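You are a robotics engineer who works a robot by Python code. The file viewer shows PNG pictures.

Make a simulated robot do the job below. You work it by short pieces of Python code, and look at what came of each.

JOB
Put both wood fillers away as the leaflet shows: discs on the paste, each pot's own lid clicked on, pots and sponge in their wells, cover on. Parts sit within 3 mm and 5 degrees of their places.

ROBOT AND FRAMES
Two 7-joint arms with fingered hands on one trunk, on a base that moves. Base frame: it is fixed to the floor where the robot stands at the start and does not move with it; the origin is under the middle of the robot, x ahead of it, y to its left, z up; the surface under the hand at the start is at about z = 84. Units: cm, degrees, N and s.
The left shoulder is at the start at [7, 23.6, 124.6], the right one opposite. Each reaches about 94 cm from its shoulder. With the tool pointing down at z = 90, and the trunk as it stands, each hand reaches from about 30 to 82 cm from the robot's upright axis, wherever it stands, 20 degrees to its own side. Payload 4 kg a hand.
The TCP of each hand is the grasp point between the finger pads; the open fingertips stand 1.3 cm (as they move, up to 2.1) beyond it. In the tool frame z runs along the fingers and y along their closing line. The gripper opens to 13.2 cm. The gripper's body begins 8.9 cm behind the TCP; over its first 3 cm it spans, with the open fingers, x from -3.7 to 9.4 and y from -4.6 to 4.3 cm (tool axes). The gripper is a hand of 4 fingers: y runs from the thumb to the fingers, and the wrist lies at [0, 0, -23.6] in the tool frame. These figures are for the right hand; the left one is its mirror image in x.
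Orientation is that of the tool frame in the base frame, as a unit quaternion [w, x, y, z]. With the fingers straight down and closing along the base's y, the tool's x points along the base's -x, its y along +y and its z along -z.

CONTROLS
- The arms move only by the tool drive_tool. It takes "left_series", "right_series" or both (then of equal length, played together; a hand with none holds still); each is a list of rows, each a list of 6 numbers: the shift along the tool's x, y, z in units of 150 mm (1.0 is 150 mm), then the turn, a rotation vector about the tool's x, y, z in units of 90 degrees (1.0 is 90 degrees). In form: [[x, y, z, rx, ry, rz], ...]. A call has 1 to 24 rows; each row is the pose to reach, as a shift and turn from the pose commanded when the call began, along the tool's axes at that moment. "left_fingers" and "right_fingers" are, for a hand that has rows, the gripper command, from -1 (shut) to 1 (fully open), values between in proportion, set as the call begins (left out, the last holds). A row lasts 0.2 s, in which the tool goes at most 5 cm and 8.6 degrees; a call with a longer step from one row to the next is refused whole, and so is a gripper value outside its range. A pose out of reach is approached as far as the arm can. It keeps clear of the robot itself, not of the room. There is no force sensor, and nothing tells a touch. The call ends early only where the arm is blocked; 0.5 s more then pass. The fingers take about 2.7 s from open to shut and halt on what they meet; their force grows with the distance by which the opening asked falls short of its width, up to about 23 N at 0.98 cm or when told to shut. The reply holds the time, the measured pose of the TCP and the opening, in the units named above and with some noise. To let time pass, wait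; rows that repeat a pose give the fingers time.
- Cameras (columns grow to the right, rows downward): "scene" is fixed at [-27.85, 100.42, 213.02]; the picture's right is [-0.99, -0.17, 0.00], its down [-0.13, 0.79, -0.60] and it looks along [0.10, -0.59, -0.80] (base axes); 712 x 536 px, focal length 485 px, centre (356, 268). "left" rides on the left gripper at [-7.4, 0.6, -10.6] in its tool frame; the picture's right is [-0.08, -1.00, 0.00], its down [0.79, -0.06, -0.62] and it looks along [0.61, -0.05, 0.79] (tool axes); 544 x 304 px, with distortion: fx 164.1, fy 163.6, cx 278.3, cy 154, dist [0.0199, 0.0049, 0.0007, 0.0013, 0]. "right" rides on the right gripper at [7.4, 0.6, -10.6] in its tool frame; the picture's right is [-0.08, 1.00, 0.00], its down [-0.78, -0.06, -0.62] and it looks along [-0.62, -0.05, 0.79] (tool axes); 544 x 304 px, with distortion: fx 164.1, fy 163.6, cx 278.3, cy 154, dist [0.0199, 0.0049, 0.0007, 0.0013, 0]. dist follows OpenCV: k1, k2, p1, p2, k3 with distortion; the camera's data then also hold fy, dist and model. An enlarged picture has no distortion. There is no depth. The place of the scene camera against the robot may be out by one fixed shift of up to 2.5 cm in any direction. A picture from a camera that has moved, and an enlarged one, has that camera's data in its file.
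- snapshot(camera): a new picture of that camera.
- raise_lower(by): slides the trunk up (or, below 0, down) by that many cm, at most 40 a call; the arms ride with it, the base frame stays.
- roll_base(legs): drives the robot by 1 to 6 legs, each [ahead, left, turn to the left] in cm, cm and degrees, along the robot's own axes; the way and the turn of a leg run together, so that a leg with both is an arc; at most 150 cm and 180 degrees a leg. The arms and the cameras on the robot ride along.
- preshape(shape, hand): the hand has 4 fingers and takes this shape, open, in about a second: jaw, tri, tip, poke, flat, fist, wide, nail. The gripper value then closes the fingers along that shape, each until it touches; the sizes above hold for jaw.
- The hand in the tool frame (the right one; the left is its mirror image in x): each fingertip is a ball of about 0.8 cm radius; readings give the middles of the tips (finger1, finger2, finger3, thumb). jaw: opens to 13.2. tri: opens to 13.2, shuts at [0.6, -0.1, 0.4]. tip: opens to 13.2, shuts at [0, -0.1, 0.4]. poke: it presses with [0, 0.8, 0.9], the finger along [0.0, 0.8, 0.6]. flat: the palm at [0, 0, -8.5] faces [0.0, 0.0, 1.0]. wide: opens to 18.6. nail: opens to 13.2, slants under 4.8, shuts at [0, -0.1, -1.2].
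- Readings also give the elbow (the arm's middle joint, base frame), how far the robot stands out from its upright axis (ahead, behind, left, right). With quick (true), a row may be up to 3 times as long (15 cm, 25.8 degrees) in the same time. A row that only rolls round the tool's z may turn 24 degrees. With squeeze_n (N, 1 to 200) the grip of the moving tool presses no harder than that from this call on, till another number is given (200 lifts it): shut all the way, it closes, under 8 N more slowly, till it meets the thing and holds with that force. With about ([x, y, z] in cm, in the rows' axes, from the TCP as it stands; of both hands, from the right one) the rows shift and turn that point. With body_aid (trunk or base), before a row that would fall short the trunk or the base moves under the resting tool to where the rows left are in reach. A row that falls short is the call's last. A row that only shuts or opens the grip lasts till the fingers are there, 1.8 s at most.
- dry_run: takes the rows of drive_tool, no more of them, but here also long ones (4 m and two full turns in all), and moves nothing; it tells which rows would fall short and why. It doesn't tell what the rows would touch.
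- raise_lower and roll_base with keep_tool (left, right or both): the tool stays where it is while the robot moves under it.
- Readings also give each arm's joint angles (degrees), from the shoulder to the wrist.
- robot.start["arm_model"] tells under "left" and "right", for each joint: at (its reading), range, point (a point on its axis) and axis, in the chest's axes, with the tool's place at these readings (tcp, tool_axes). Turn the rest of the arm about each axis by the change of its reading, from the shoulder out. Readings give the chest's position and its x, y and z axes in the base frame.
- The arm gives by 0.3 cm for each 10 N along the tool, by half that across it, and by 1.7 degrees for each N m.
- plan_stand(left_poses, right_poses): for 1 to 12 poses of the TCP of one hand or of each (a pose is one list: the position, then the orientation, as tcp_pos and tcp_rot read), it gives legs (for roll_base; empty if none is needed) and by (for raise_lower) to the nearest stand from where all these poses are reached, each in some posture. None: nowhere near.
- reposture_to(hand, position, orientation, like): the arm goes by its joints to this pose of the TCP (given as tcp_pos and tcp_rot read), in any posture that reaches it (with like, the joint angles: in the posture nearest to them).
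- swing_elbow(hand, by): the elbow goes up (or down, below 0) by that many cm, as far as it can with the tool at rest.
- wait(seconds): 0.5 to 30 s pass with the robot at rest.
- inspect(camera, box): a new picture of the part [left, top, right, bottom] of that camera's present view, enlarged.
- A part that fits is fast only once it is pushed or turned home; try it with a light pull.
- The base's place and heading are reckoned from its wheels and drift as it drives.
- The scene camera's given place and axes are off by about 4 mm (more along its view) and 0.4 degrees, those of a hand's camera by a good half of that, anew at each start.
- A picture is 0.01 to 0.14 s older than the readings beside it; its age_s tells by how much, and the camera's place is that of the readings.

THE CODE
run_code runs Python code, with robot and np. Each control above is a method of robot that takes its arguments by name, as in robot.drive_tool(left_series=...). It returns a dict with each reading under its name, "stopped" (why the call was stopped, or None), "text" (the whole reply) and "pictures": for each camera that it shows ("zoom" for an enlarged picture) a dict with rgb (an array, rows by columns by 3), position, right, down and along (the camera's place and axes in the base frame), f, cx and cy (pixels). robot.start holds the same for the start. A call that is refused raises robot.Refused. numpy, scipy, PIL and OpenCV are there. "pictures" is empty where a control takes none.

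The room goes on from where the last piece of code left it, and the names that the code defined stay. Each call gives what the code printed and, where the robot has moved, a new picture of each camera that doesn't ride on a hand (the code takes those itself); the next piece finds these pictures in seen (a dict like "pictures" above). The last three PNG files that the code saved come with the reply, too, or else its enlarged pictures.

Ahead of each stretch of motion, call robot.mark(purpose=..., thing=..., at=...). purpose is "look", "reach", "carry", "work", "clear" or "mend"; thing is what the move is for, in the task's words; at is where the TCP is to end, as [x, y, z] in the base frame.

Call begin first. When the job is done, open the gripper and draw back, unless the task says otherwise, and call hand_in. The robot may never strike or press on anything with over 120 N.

Request:
begin()

```text
The code runs in /workdir/runs/start0.
t: 0.0
left_tcp_pos: [49.69, 46.2, 111.65]
left_tcp_rot: [0.0, 0.0, 1.0, 0.0]
left_finger_gap: 13.19
left_shape: jaw
left_fingertips: [[-2.35, 7.47, 0.54], [-0.07, 7.39, 0.43], [2.35, 7.38, 0.43], [0.0, -7.65, 0.36]]
left_joint angles: [-20.4, 140.9, 8.5, 97.7, -60.8, 43.2, -146.8]
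left_elbow: [19.55, 45.05, 148.97]
right_tcp_pos: [48.21, 6.41, 111.57]
right_tcp_rot: [0.0, -0.001, 1.0, -0.001]
right_finger_gap: 13.2
right_shape: jaw
right_fingertips: [[2.25, 7.4, 0.51], [-0.01, 7.46, 0.47], [-2.36, 7.36, 0.5], [-0.03, -7.46, 0.33]]
right_joint angles: [122.6, 0.7, -99.2, 86.2, -83.7, 32.9, 84.7]
right_elbow: [36.62, -20.98, 142.75]
trunk travel left (down, up): [-72.5, 21.5]
robot x, y, heading: [0.04, -0.24, 0.1]
stands out: [59.7, 28.8, 54.5, 29.4]
chest position: [0.39, 0.13, 124.45]
chest axes: [[1.0, 0.0, -0.0034], [0.0, 1.0, -0.0018], [0.0034, 0.0018, 1.0]]
at 0 s; pictures: scene
```

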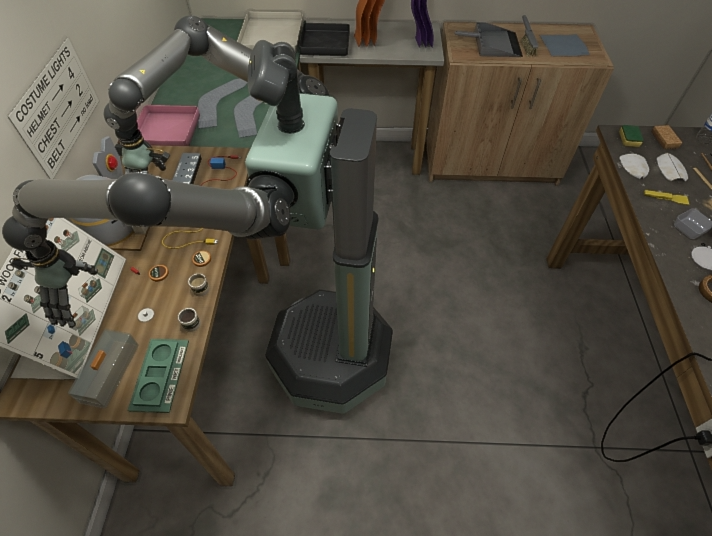

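```python
from PIL import Image
import cv2, os, json
def save(p, name, scale=1):
    im = Image.fromarray(np.asarray(p['rgb']).astype(np.uint8))
    if scale!=1: im = im.resize((int(im.width*scale), int(im.height*scale)), Image.LANCZOS)
    im.save(name)
print(robot.start.keys())
r = robot.inspect(camera='scene', box=[0,200,240,430]); print(r['text']); save(r['pictures']['zoom'],'a.png')
print({k:v for k,v in r['pictures']['zoom'].items() if k!='rgb'})
l = robot.snapshot(camera='left'); save(l['pictures']['left'],'l.png',2)
print({k:v for k,v in l['pictures']['left'].items() if k!='rgb'})
rr = robot.snapshot(camera='right'); save(rr['pictures']['right'],'r.png',2)
```

```text
dict_keys(['stopped', 'text', 't', 'left_tcp_pos', 'left_tcp_rot', 'left_finger_gap', 'left_shape', 'left_fingertips', 'left_joint angles', 'left_elbow', 'right_tcp_pos', 'right_tcp_rot', 'right_finger_gap', 'right_shape', 'right_fingertips', 'right_joint angles', 'right_elbow', 'trunk travel left (down, up)', 'robot x, y, heading', 'stands out', 'chest position', 'chest axes', 'pictures', 'arm_model'])
2.33 times; it has an f, cx and cy of its own
{'position': array([-27.85, 100.42, 213.02]), 'right': array([-0.9858, -0.1681,  0.    ]), 'down': array([-0.1343,  0.7875, -0.6015]), 'along': array([ 0.1011, -0.593 , -0.7988]), 'f': 1131.2, 'cx': 829.6, 'cy': 158.5, 'age_s': 0.019}
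{'position': array([ 57.24,  46.73, 122.37]), 'right': array([ 7.74e-02, -9.97e-01,  6.00e-04]), 'down': array([-0.7846, -0.0604,  0.6171]), 'along': array([-0.6152, -0.0482, -0.7869]), 'f': 164.1, 'cx': 278.3, 'cy': 154.0, 'fy': 163.6, 'dist': array([0.0199, 0.0049, 0.0007, 0.0013, 0.    ]), 'model': 'radial', 'age_s': 0.027}
at 0 s; pictures: a.png, l.png, r.png
```

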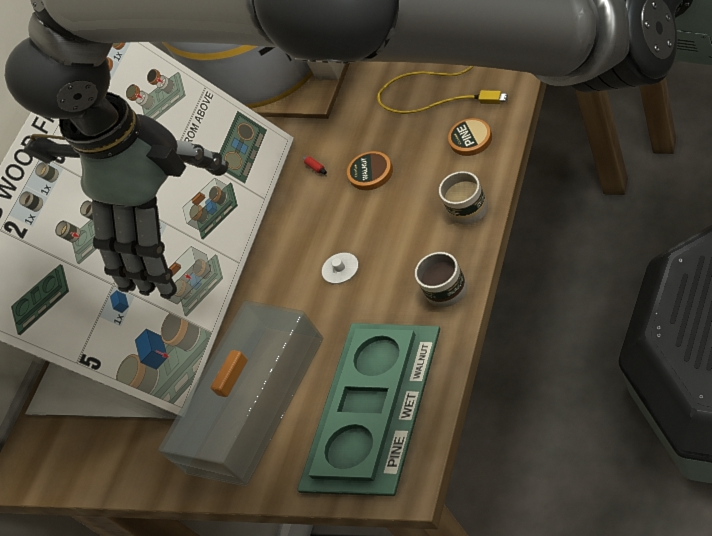

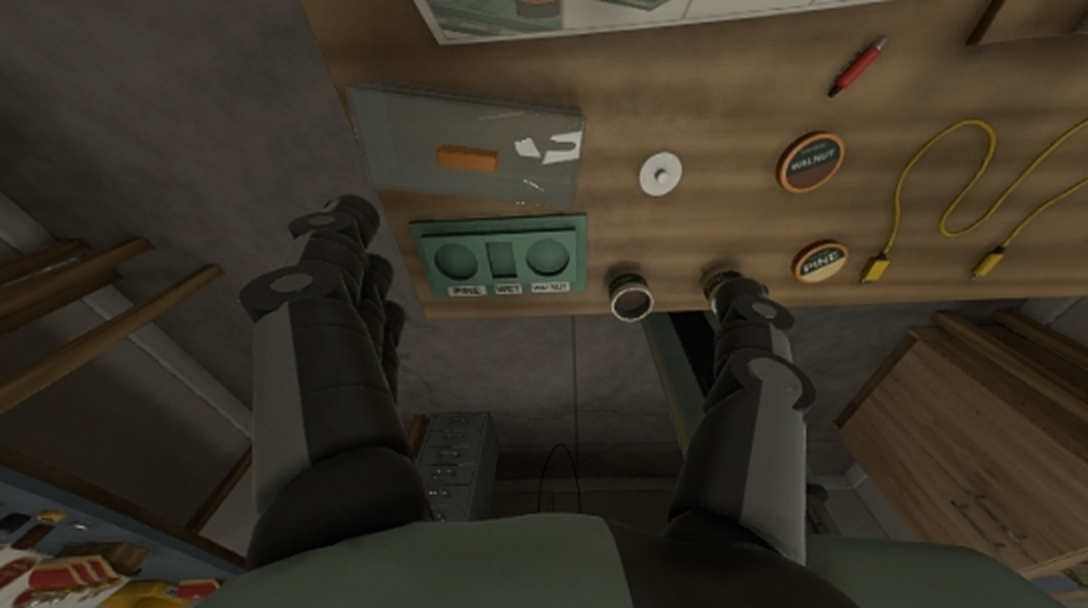

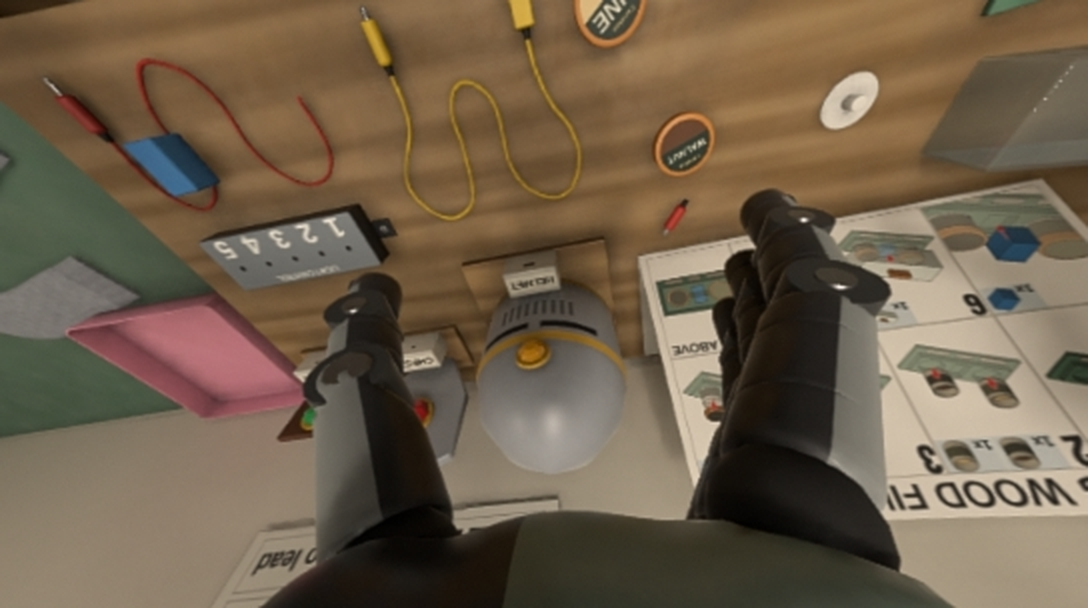

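```python
r = robot.inspect(camera='scene', box=[0,210,135,385]); print(r['text']); save(r['pictures']['zoom'],'a.png',1.5)
r = robot.inspect(camera='right', box=[310,80,544,270]); print(r['text']); 
im=Image.fromarray(r['pictures']['zoom']['rgb']).rotate(180); im=im.resize((im.width*2,im.height*2),Image.LANCZOS); im.save('b.png')
r = robot.inspect(camera='left', box=[190,0,460,60]); print(r['text']); save(r['pictures']['zoom'],'c.png',2)
```

```text
3.06 times; it has an f, cx and cy of its own
1.63 times; it has an f, cx and cy of its own
2.08 times; it has an f, cx and cy of its own
at 0 s; pictures: a.png, b.png, c.png
```

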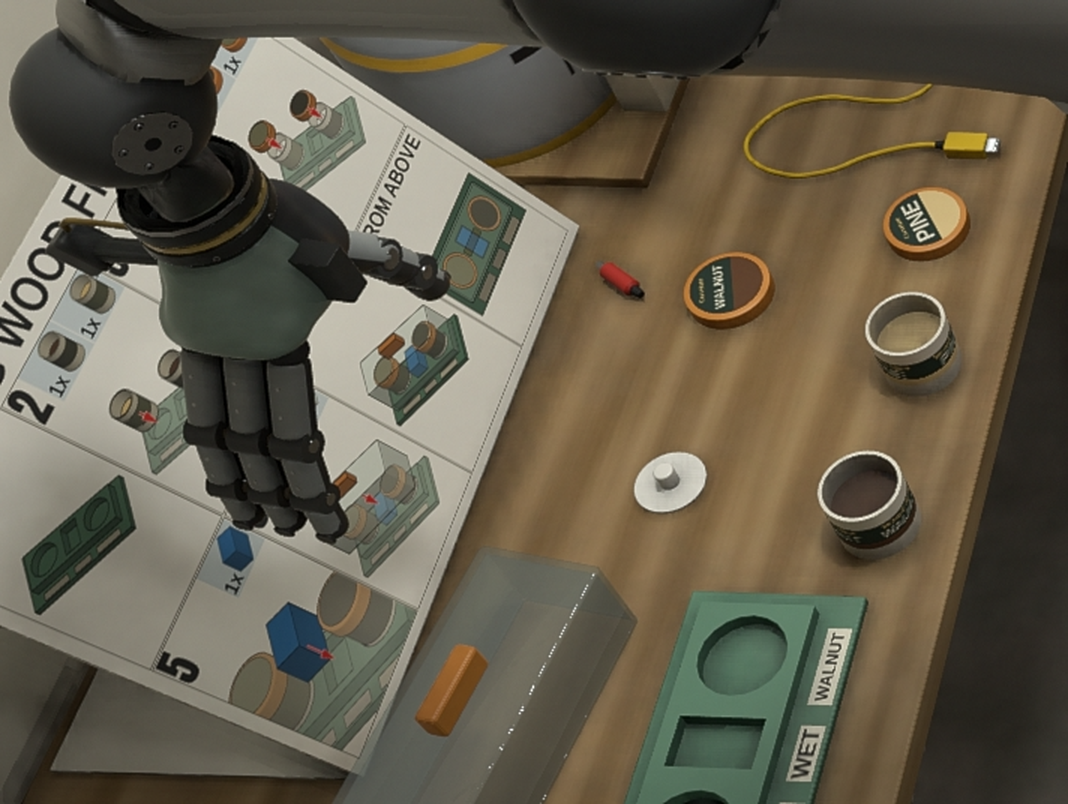

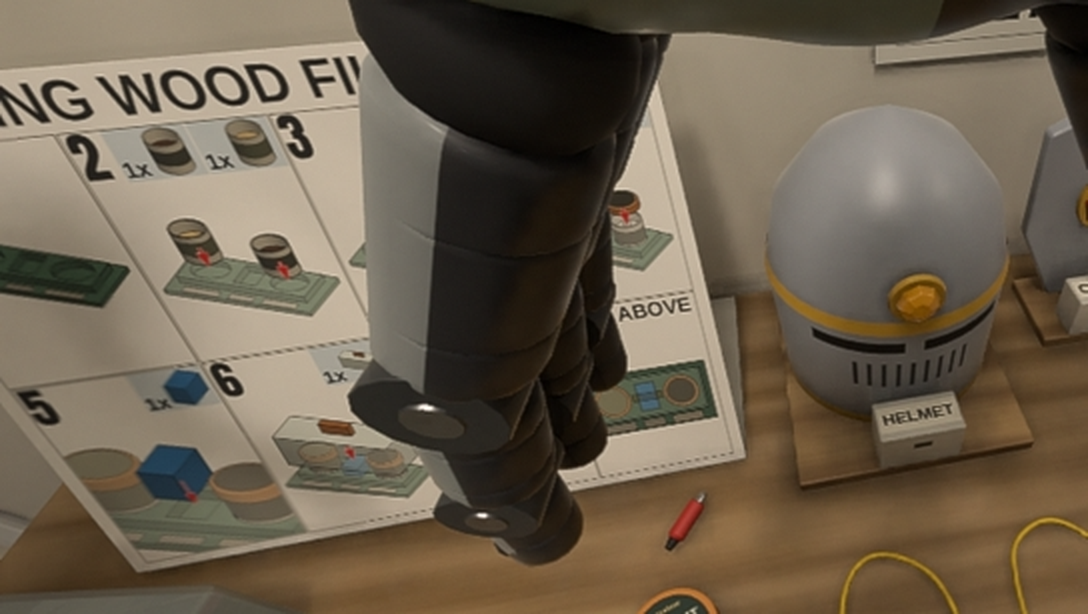

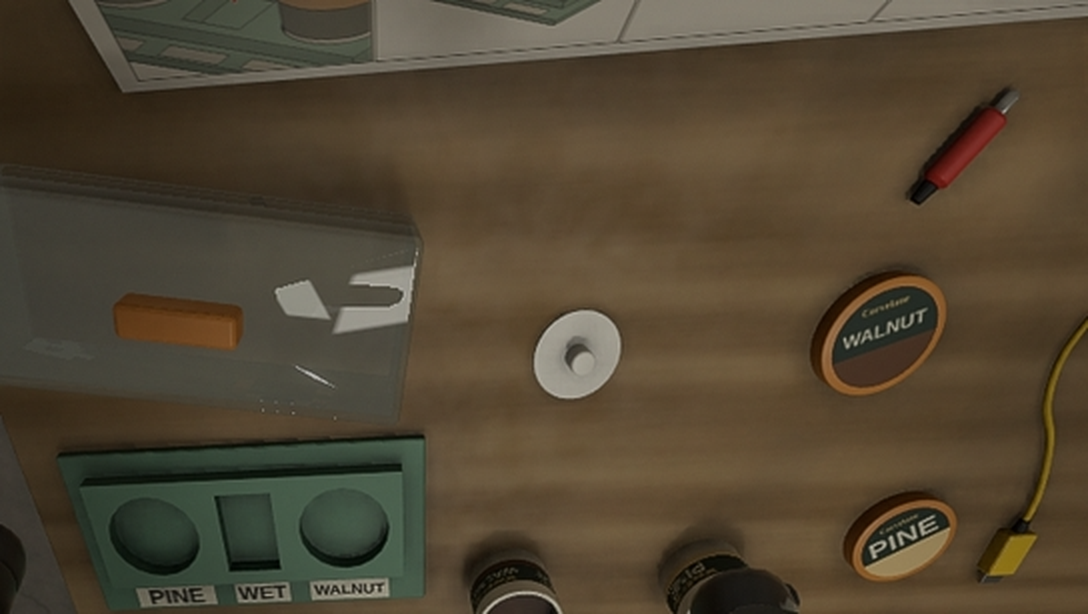

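```python
r = robot.inspect(camera='scene', box=[130,110,270,215]); save(r['pictures']['zoom'],'a.png',1.5)
r = robot.inspect(camera='scene', box=[580,100,712,320]); save(r['pictures']['zoom'],'b.png',1.5)
r = robot.inspect(camera='scene', box=[170,0,630,150]); save(r['pictures']['zoom'],'c.png',1.5)
```

```text
at 0 s; pictures: a.png, b.png, c.png
```

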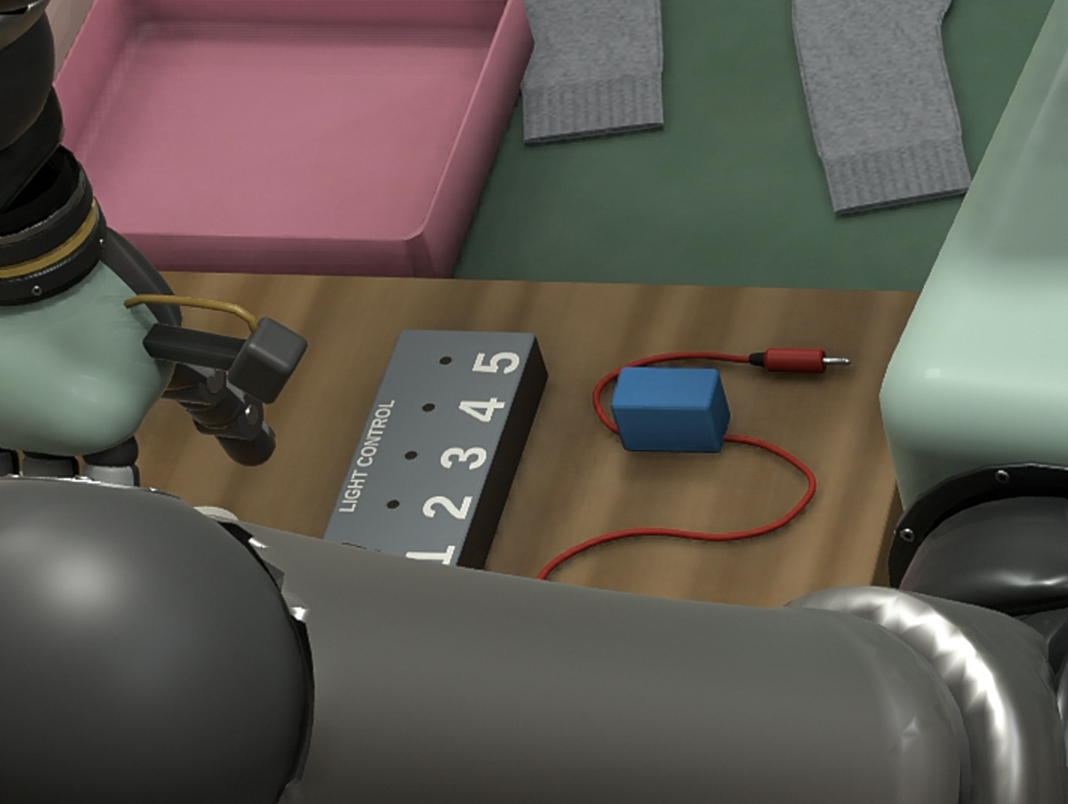

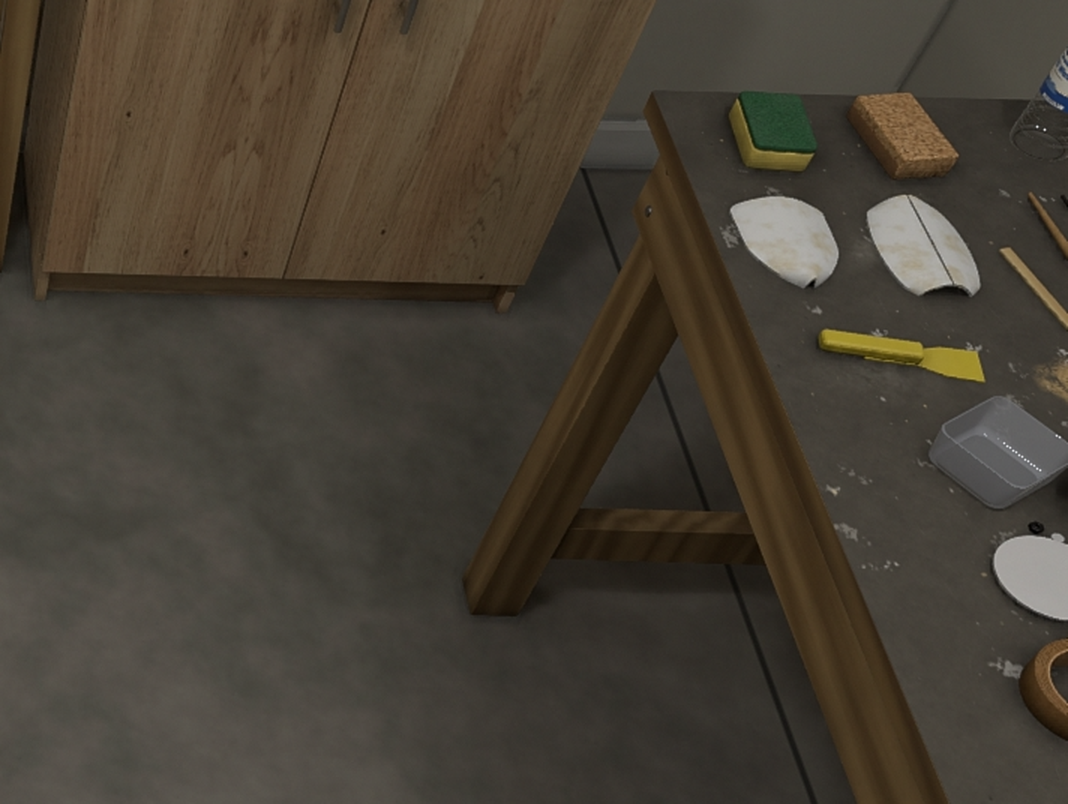

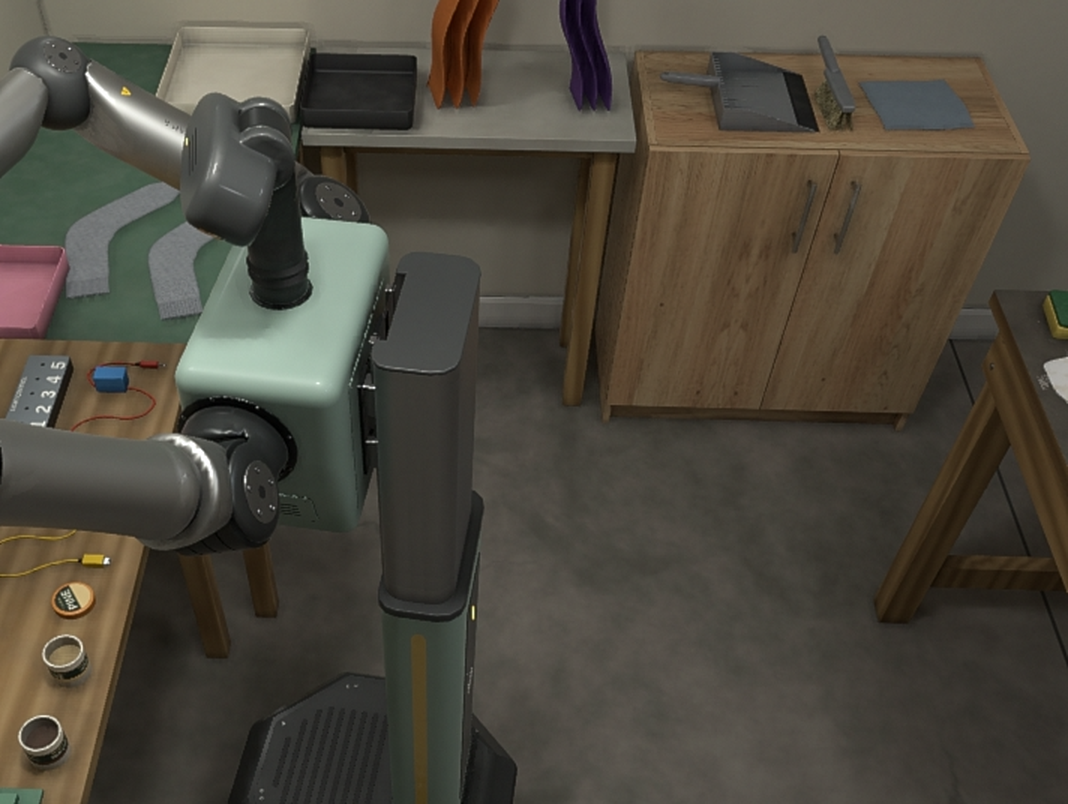

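```python
r = robot.inspect(camera='scene', box=[125,245,220,340]); save(r['pictures']['zoom'],'a.png',1.5)
r = robot.inspect(camera='right', box=[0,0,272,200]); save(r['pictures']['zoom'],'b.png',2)
r = robot.inspect(camera='right', box=[272,0,544,152]); save(r['pictures']['zoom'],'c.png',2)
```

```text
at 0 s; pictures: a.png, b.png, c.png
```

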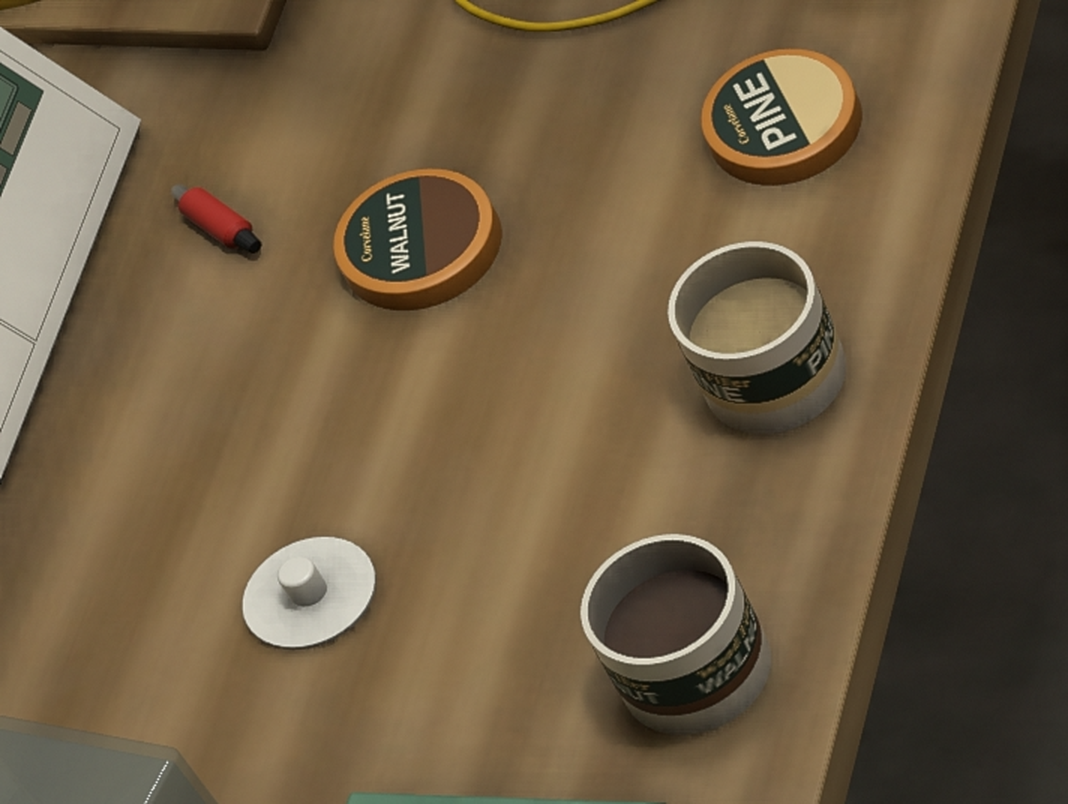

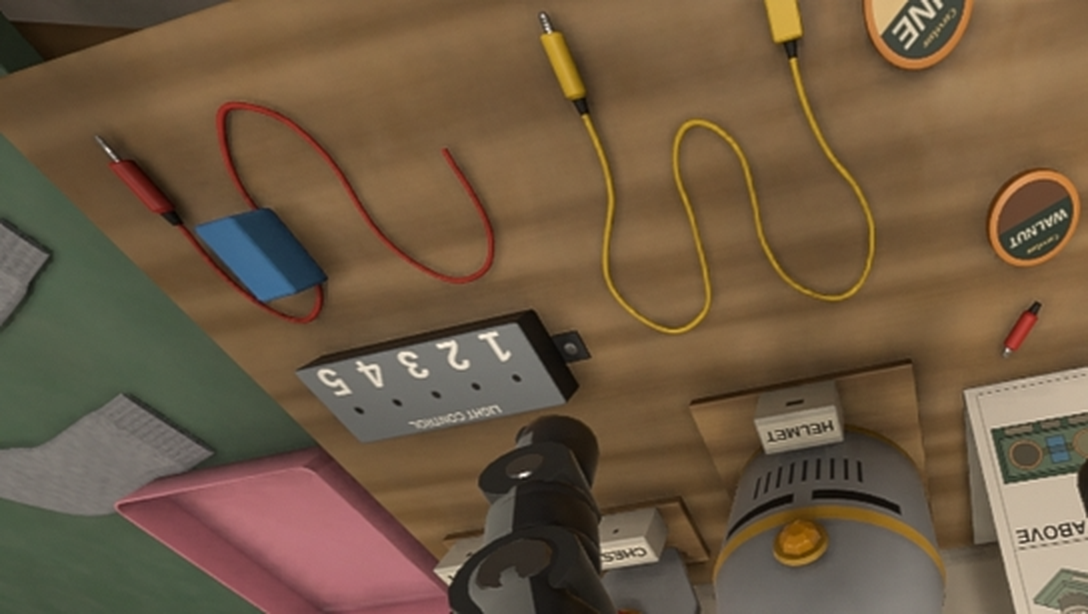

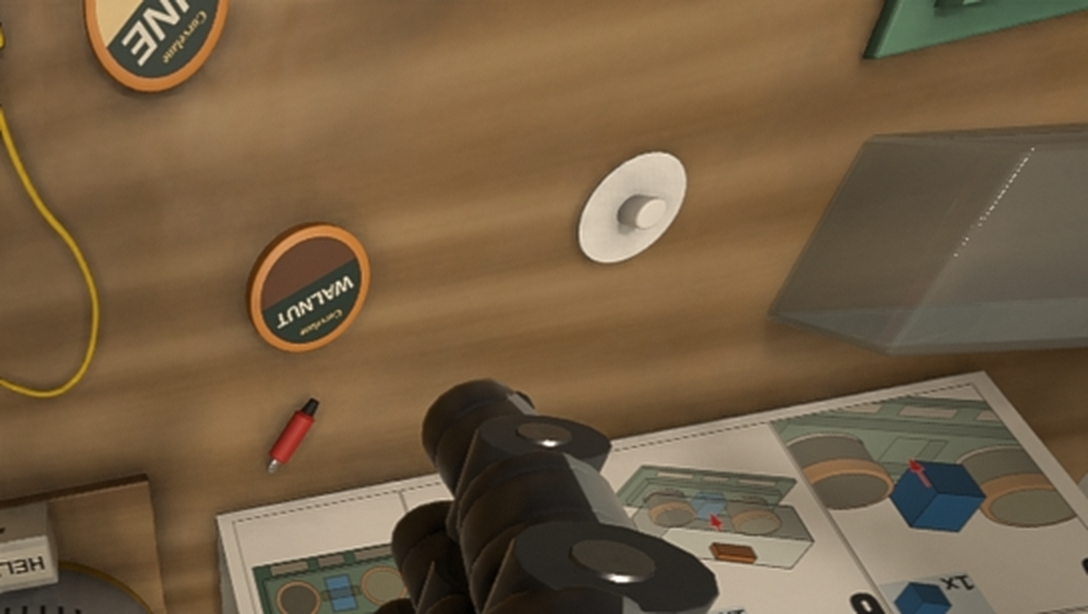

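```python
r = robot.inspect(camera='scene', box=[60,110,200,260]); save(r['pictures']['zoom'],'a.png',1.5)
r = robot.inspect(camera='left', box=[340,0,544,170]); save(r['pictures']['zoom'],'b.png',2)
r = robot.inspect(camera='scene', box=[0,310,200,440]); save(r['pictures']['zoom'],'c.png',1.5)
```

```text
at 0 s; pictures: a.png, b.png, c.png
```

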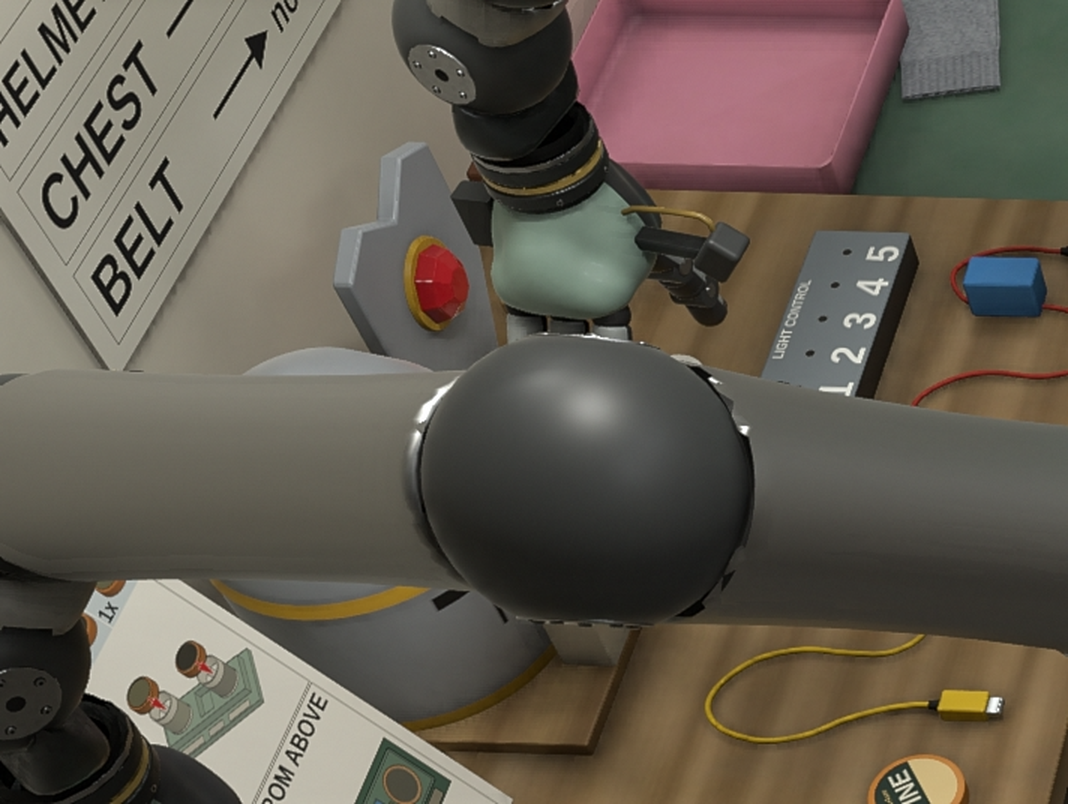

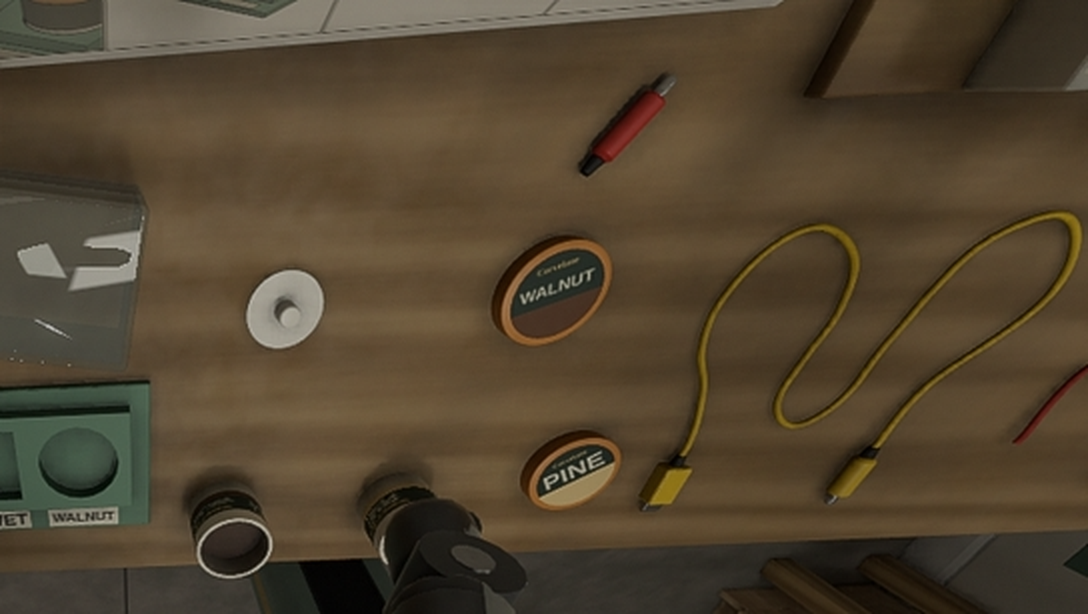

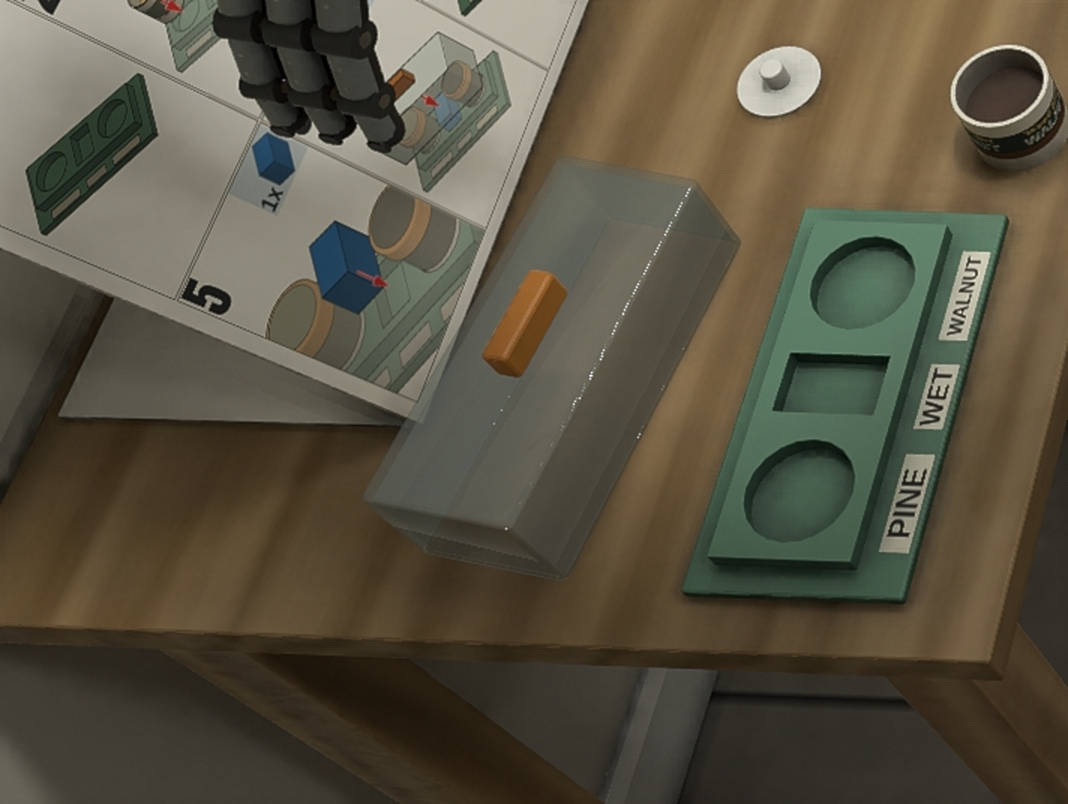

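```python
import pickle
from scipy.spatial.transform import Rotation as Rot
from scipy.optimize import least_squares
np.set_printoptions(precision=2, suppress=True, linewidth=160)
PICS={}
def ray(p,u,v):
    if 'dist' in p and p.get('dist') is not None:
        K=np.array([[p['f'],0,p['cx']],[0,p.get('fy',p['f']),p['cy']],[0,0,1.]])
        x,y=cv2.undistortPoints(np.array([[[u,v]]],float),K,np.array(p['dist'],float)).ravel()
    else:
        x=(u-p['cx'])/p['f']; y=(v-p['cy'])/p.get('fy',p['f'])
    d=x*np.array(p['right'])+y*np.array(p['down'])+np.array(p['along'])
    return np.array(p['position'],float), d/np.linalg.norm(d)
def onz(p,u,v,z):
    o,d=ray(p,u,v); return o+d*(z-o[2])/d[2]
def proj(p,X):
    X=np.atleast_2d(X)-np.array(p['position'])
    x=X@np.array(p['right']); y=X@np.array(p['down']); z=X@np.array(p['along'])
    x=x/z;y=y/z
    if 'dist' in p and p.get('dist') is not None:
        k1,k2,p1,p2,k3=p['dist']; r2=x*x+y*y; c=1+k1*r2+k2*r2*r2+k3*r2**3
        x,y=x*c+2*p1*x*y+p2*(r2+2*x*x), y*c+p1*(r2+2*y*y)+2*p2*x*y
    return np.stack([x*p['f']+p['cx'], y*p.get('fy',p['f'])+p['cy']],1)
def tri(obs):
    A=np.zeros((3,3));b=np.zeros(3)
    for p,u,v in obs:
        o,d=ray(p,u,v); M=np.eye(3)-np.outer(d,d); A+=M;b+=M@o
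    X=np.linalg.solve(A,b)
    return X,[np.linalg.norm(np.cross(X-ray(*o)[0],ray(*o)[1])) for o in obs]
def zoom(cam,box,name,scale=None,show=True):
    r=robot.inspect(camera=cam,box=[int(b) for b in box]); p=r['pictures']['zoom']; p=dict(p); p['cam']=cam
    p['reading']={k:v for k,v in r.items() if k not in('pictures','text')}
    PICS[name]=p
    if show: save(p,name+'.png',scale or (1.5 if cam=='scene' else 2))
    return p
def zat(cam,X,half,name,**k):
    full=robot.snapshot(camera=cam)['pictures'][cam]
    u,v=proj(full,X)[0]; H,W=full['rgb'].shape[:2]
    hw=half; hh=half*H/W
    u=np.clip(u,hw,W-hw); v=np.clip(v,hh,H-hh)
    return zoom(cam,[u-hw,v-hh,u+hw,v+hh],name,**k)
p=zoom('scene',[135,155,195,200],'s_d2')
print(p['rgb'].shape,{k:v for k,v in p.items() if k not in('rgb','reading')})
p=zoom('left',[200,95,300,155],'l_tray')
print(p['rgb'].shape,{k:v for k,v in p.items() if k not in('rgb','reading')})
p=zoom('scene',[110,330,210,420],'s_tray')
print(json.dumps(robot.start['arm_model'],default=lambda a:np.asarray(a).tolist()))
```

```text
(536, 712, 3) {'position': array([-27.85, 100.42, 213.02]), 'right': array([-0.99, -0.17,  0.  ]), 'down': array([-0.13,  0.79, -0.6 ]), 'along': array([ 0.1 , -0.59, -0.8 ]), 'f': 5760.1, 'cx': 2622.5, 'cy': 1341.9, 'age_s': 0.019, 'cam': 'scene'}
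(307, 544, 3) {'position': array([ 57.24,  46.73, 122.37]), 'right': array([ 0.08, -1.  ,  0.  ]), 'down': array([-0.78, -0.06,  0.62]), 'along': array([-0.62, -0.05, -0.79]), 'f': 838.6, 'cx': 416.0, 'cy': 301.8, 'age_s': 0.027, 'cam': 'left'}
{"left": {"at": [-20.45, 140.94, 8.47, 97.68, -60.8, 43.24, -146.83], "range": [[-66.0, 170.0], [-23.0, 147.0], [-147.0, 147.0], [2.0, 144.0], [-84.0, 84.0], [-115.0, 115.0], [-172.0, 172.0]], "point": [[6.58, 16.01, 0.08], [6.58, 23.33, 0.09], [9.38, 29.88, 7.69], [18.93, 44.82, 24.63], [45.82, 41.21, 16.97], [48.79, 45.72, 11.28], [48.83, 45.74, 5.78]], "axis": [[0.0, -1.0, -0.0018], [0.9382, 0.0006, -0.3462], [-0.2688, -0.6289, -0.7296], [-0.0776, 0.7691, -0.6344], [-0.3946, -0.608, -0.6889], [-0.8371, 0.5471, -0.0034], [-0.0058, -0.0026, 1.0]], "slides": [false, false, false, false, false, false, false], "tcp": [48.93, 45.79, -12.35], "tool_axes": [[-1.0, 0.0, -0.0058], [-0.0001, 1.0, 0.0026], [0.0058, 0.0026, -1.0]]}, "right": {"at": [122.56, 0.7, -99.15, 86.2, -83.68, 32.92, 84.71], "range": [[-66.0, 170.0], [-23.0, 147.0], [-147.0, 147.0], [2.0, 144.0], [-84.0, 84.0], [-115.0, 115.0], [-172.0, 172.0]], "point": [[6.58, -16.45, 0.02], [6.58, -23.77, 0.01], [15.34, -23.91, 5.65], [36.09, -21.13, 18.41], [42.96, 6.2, 17.63], [47.24, 5.82, 11.06], [47.27, 5.84, 5.56]], "axis": [[0.0, -1.0, -0.0018], [0.5411, 0.0015, -0.841], [0.8409, -0.0132, 0.541], [-0.5326, 0.1576, 0.8316], [0.8327, -0.0786, 0.5481], [0.0922, 0.9957, 0.0027], [0.0057, 0.0022, -1.0]], "slides": [false, false, false, false, false, false, false], "tcp": [47.38, 5.88, -12.57], "tool_axes": [[-1.0, 0.0, -0.0057], [0.0, 1.0, 0.0022], [0.0057, 0.0022, -1.0]]}}
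at 0 s; pictures: s_d2.png, l_tray.png, s_tray.png
```

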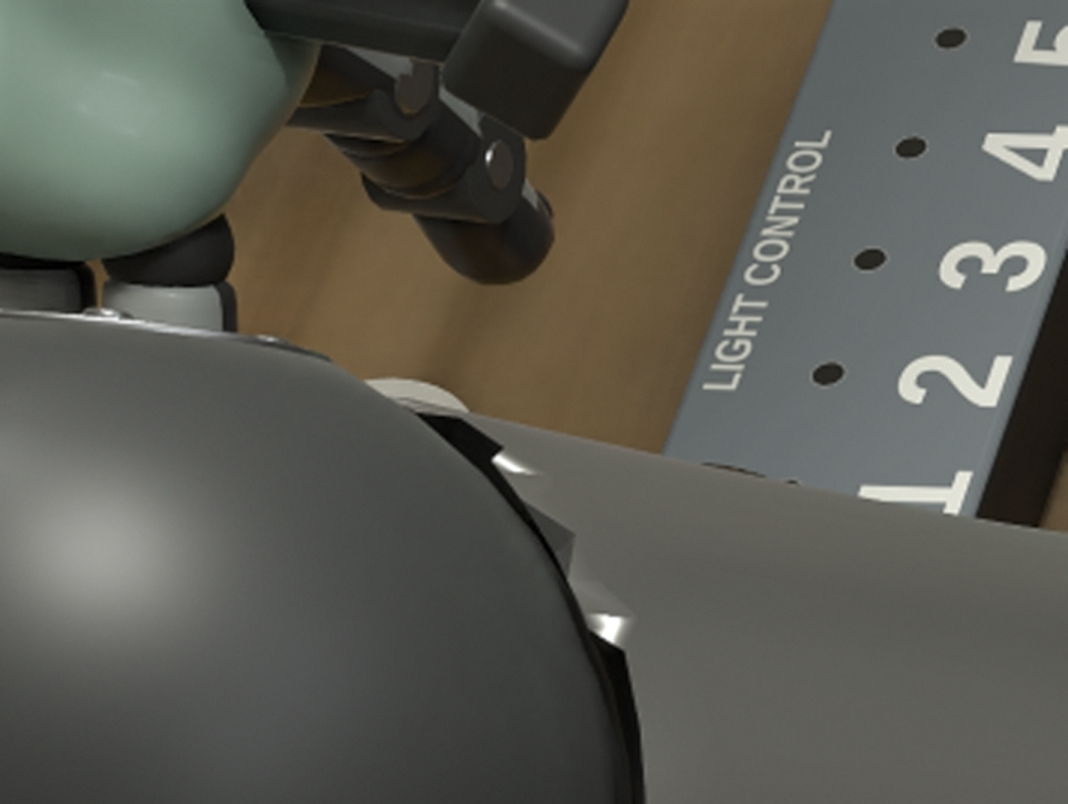

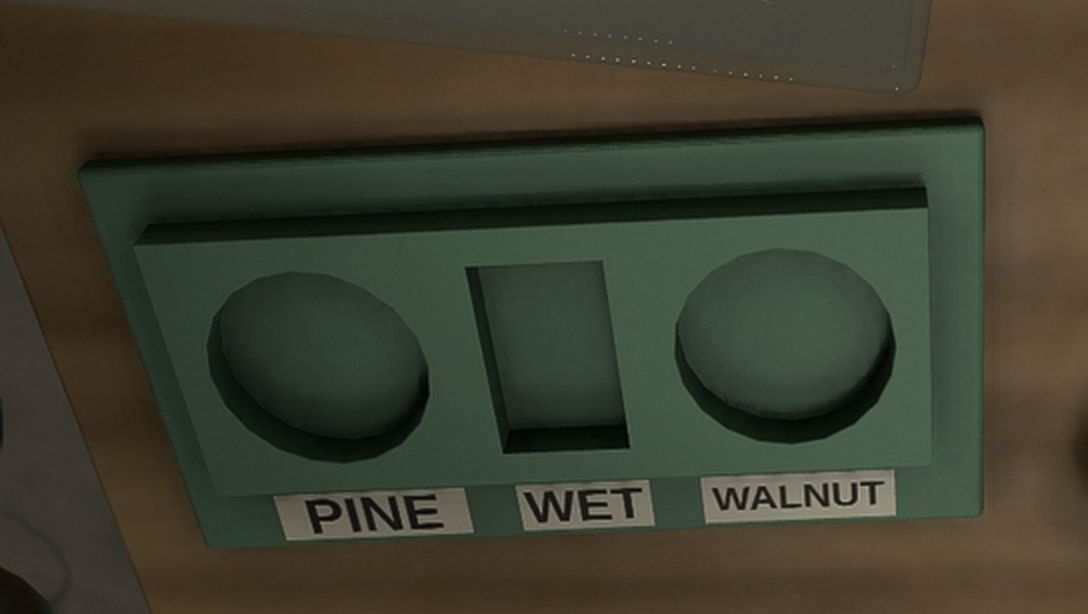

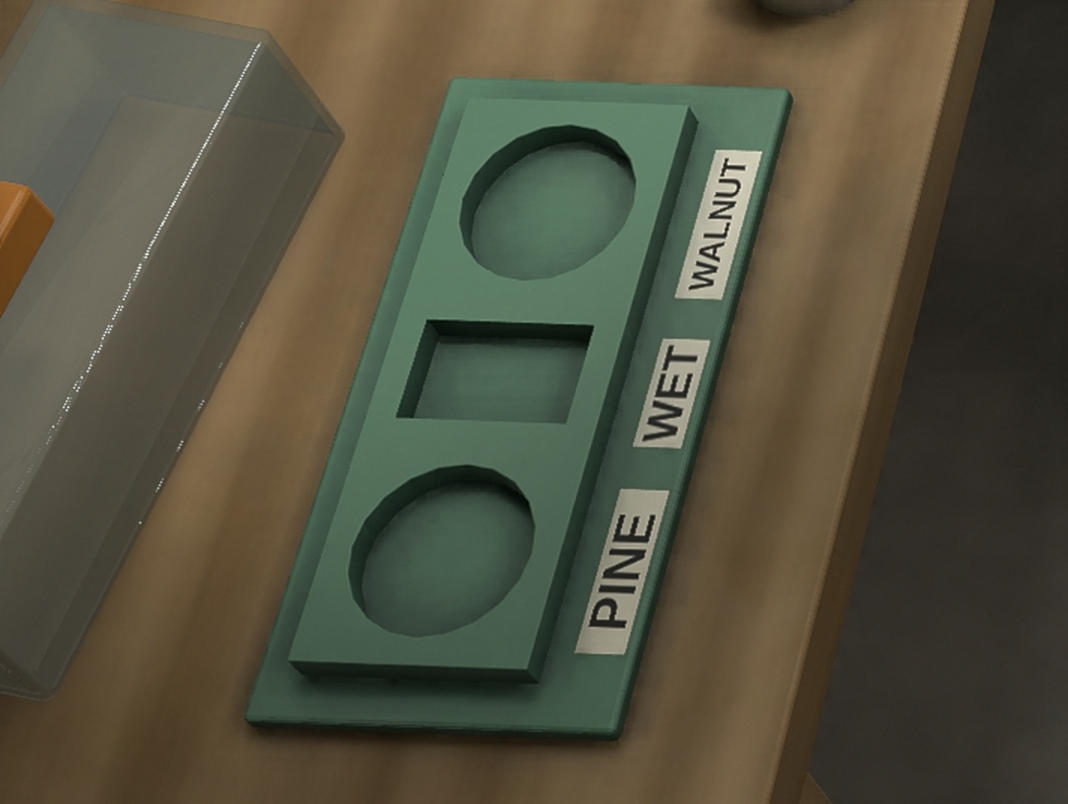

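```python
S0=robot.snapshot(camera='scene')['pictures']['scene']; L0=robot.snapshot(camera='left')['pictures']['left']; R0=robot.snapshot(camera='right')['pictures']['right']
for n,(a,b,c) in dict(disc=((146,315),(330.5,87),(425,50)),wal=((158,272),(406,81),(342.5,72)),plug=((135,270),(428,34),(338,108))).items():
    print(n,tri([(L0,*b),(R0,*c)]), onz(S0,*a,84))
print('d2',onz(S0,158.5,178,84))
print('sponge',onz(S0,217.5,163,86),onz(R0,86,82,86))
def grid(names,out,cols=2,scale=1):
    ims=[Image.fromarray(PICS[n]['rgb']) for n in names]
    w=max(i.width for i in ims);h=max(i.height for i in ims)
    rows=(len(ims)+cols-1)//cols
    G=Image.new('RGB',(w*cols,h*rows))
    for k,i in enumerate(ims): G.paste(i,((k%cols)*w,(k//cols)*h))
    G=G.resize((int(G.width*scale),int(G.height*scale)),Image.LANCZOS); G.save(out)
zoom('left',[300,10,470,150],'l_a'); zoom('right',[300,0,500,130],'r_a'); zoom('scene',[120,235,225,335],'s_a')
```

```text
disc (array([47.13, 34.38, 84.32]), [np.float64(0.18387046254772096), np.float64(0.18387046254771738)]) [49.62 33.58 84.  ]
wal (array([49.49, 19.25, 85.05]), [np.float64(0.27293838393688663), np.float64(0.2729383839368834)]) [52.75 17.28 84.  ]
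plug (array([57.35, 19.66, 84.66]), [np.float64(0.2190567611202909), np.float64(0.21905676112030067)]) [60.61 17.78 84.  ]
d2 [ 71.1  -25.47  84.  ]
sponge [ 50.3  -35.47  86.  ] [ 47.27 -33.04  86.  ]
at 0 s; pictures: l_a.png, r_a.png, s_a.png
```

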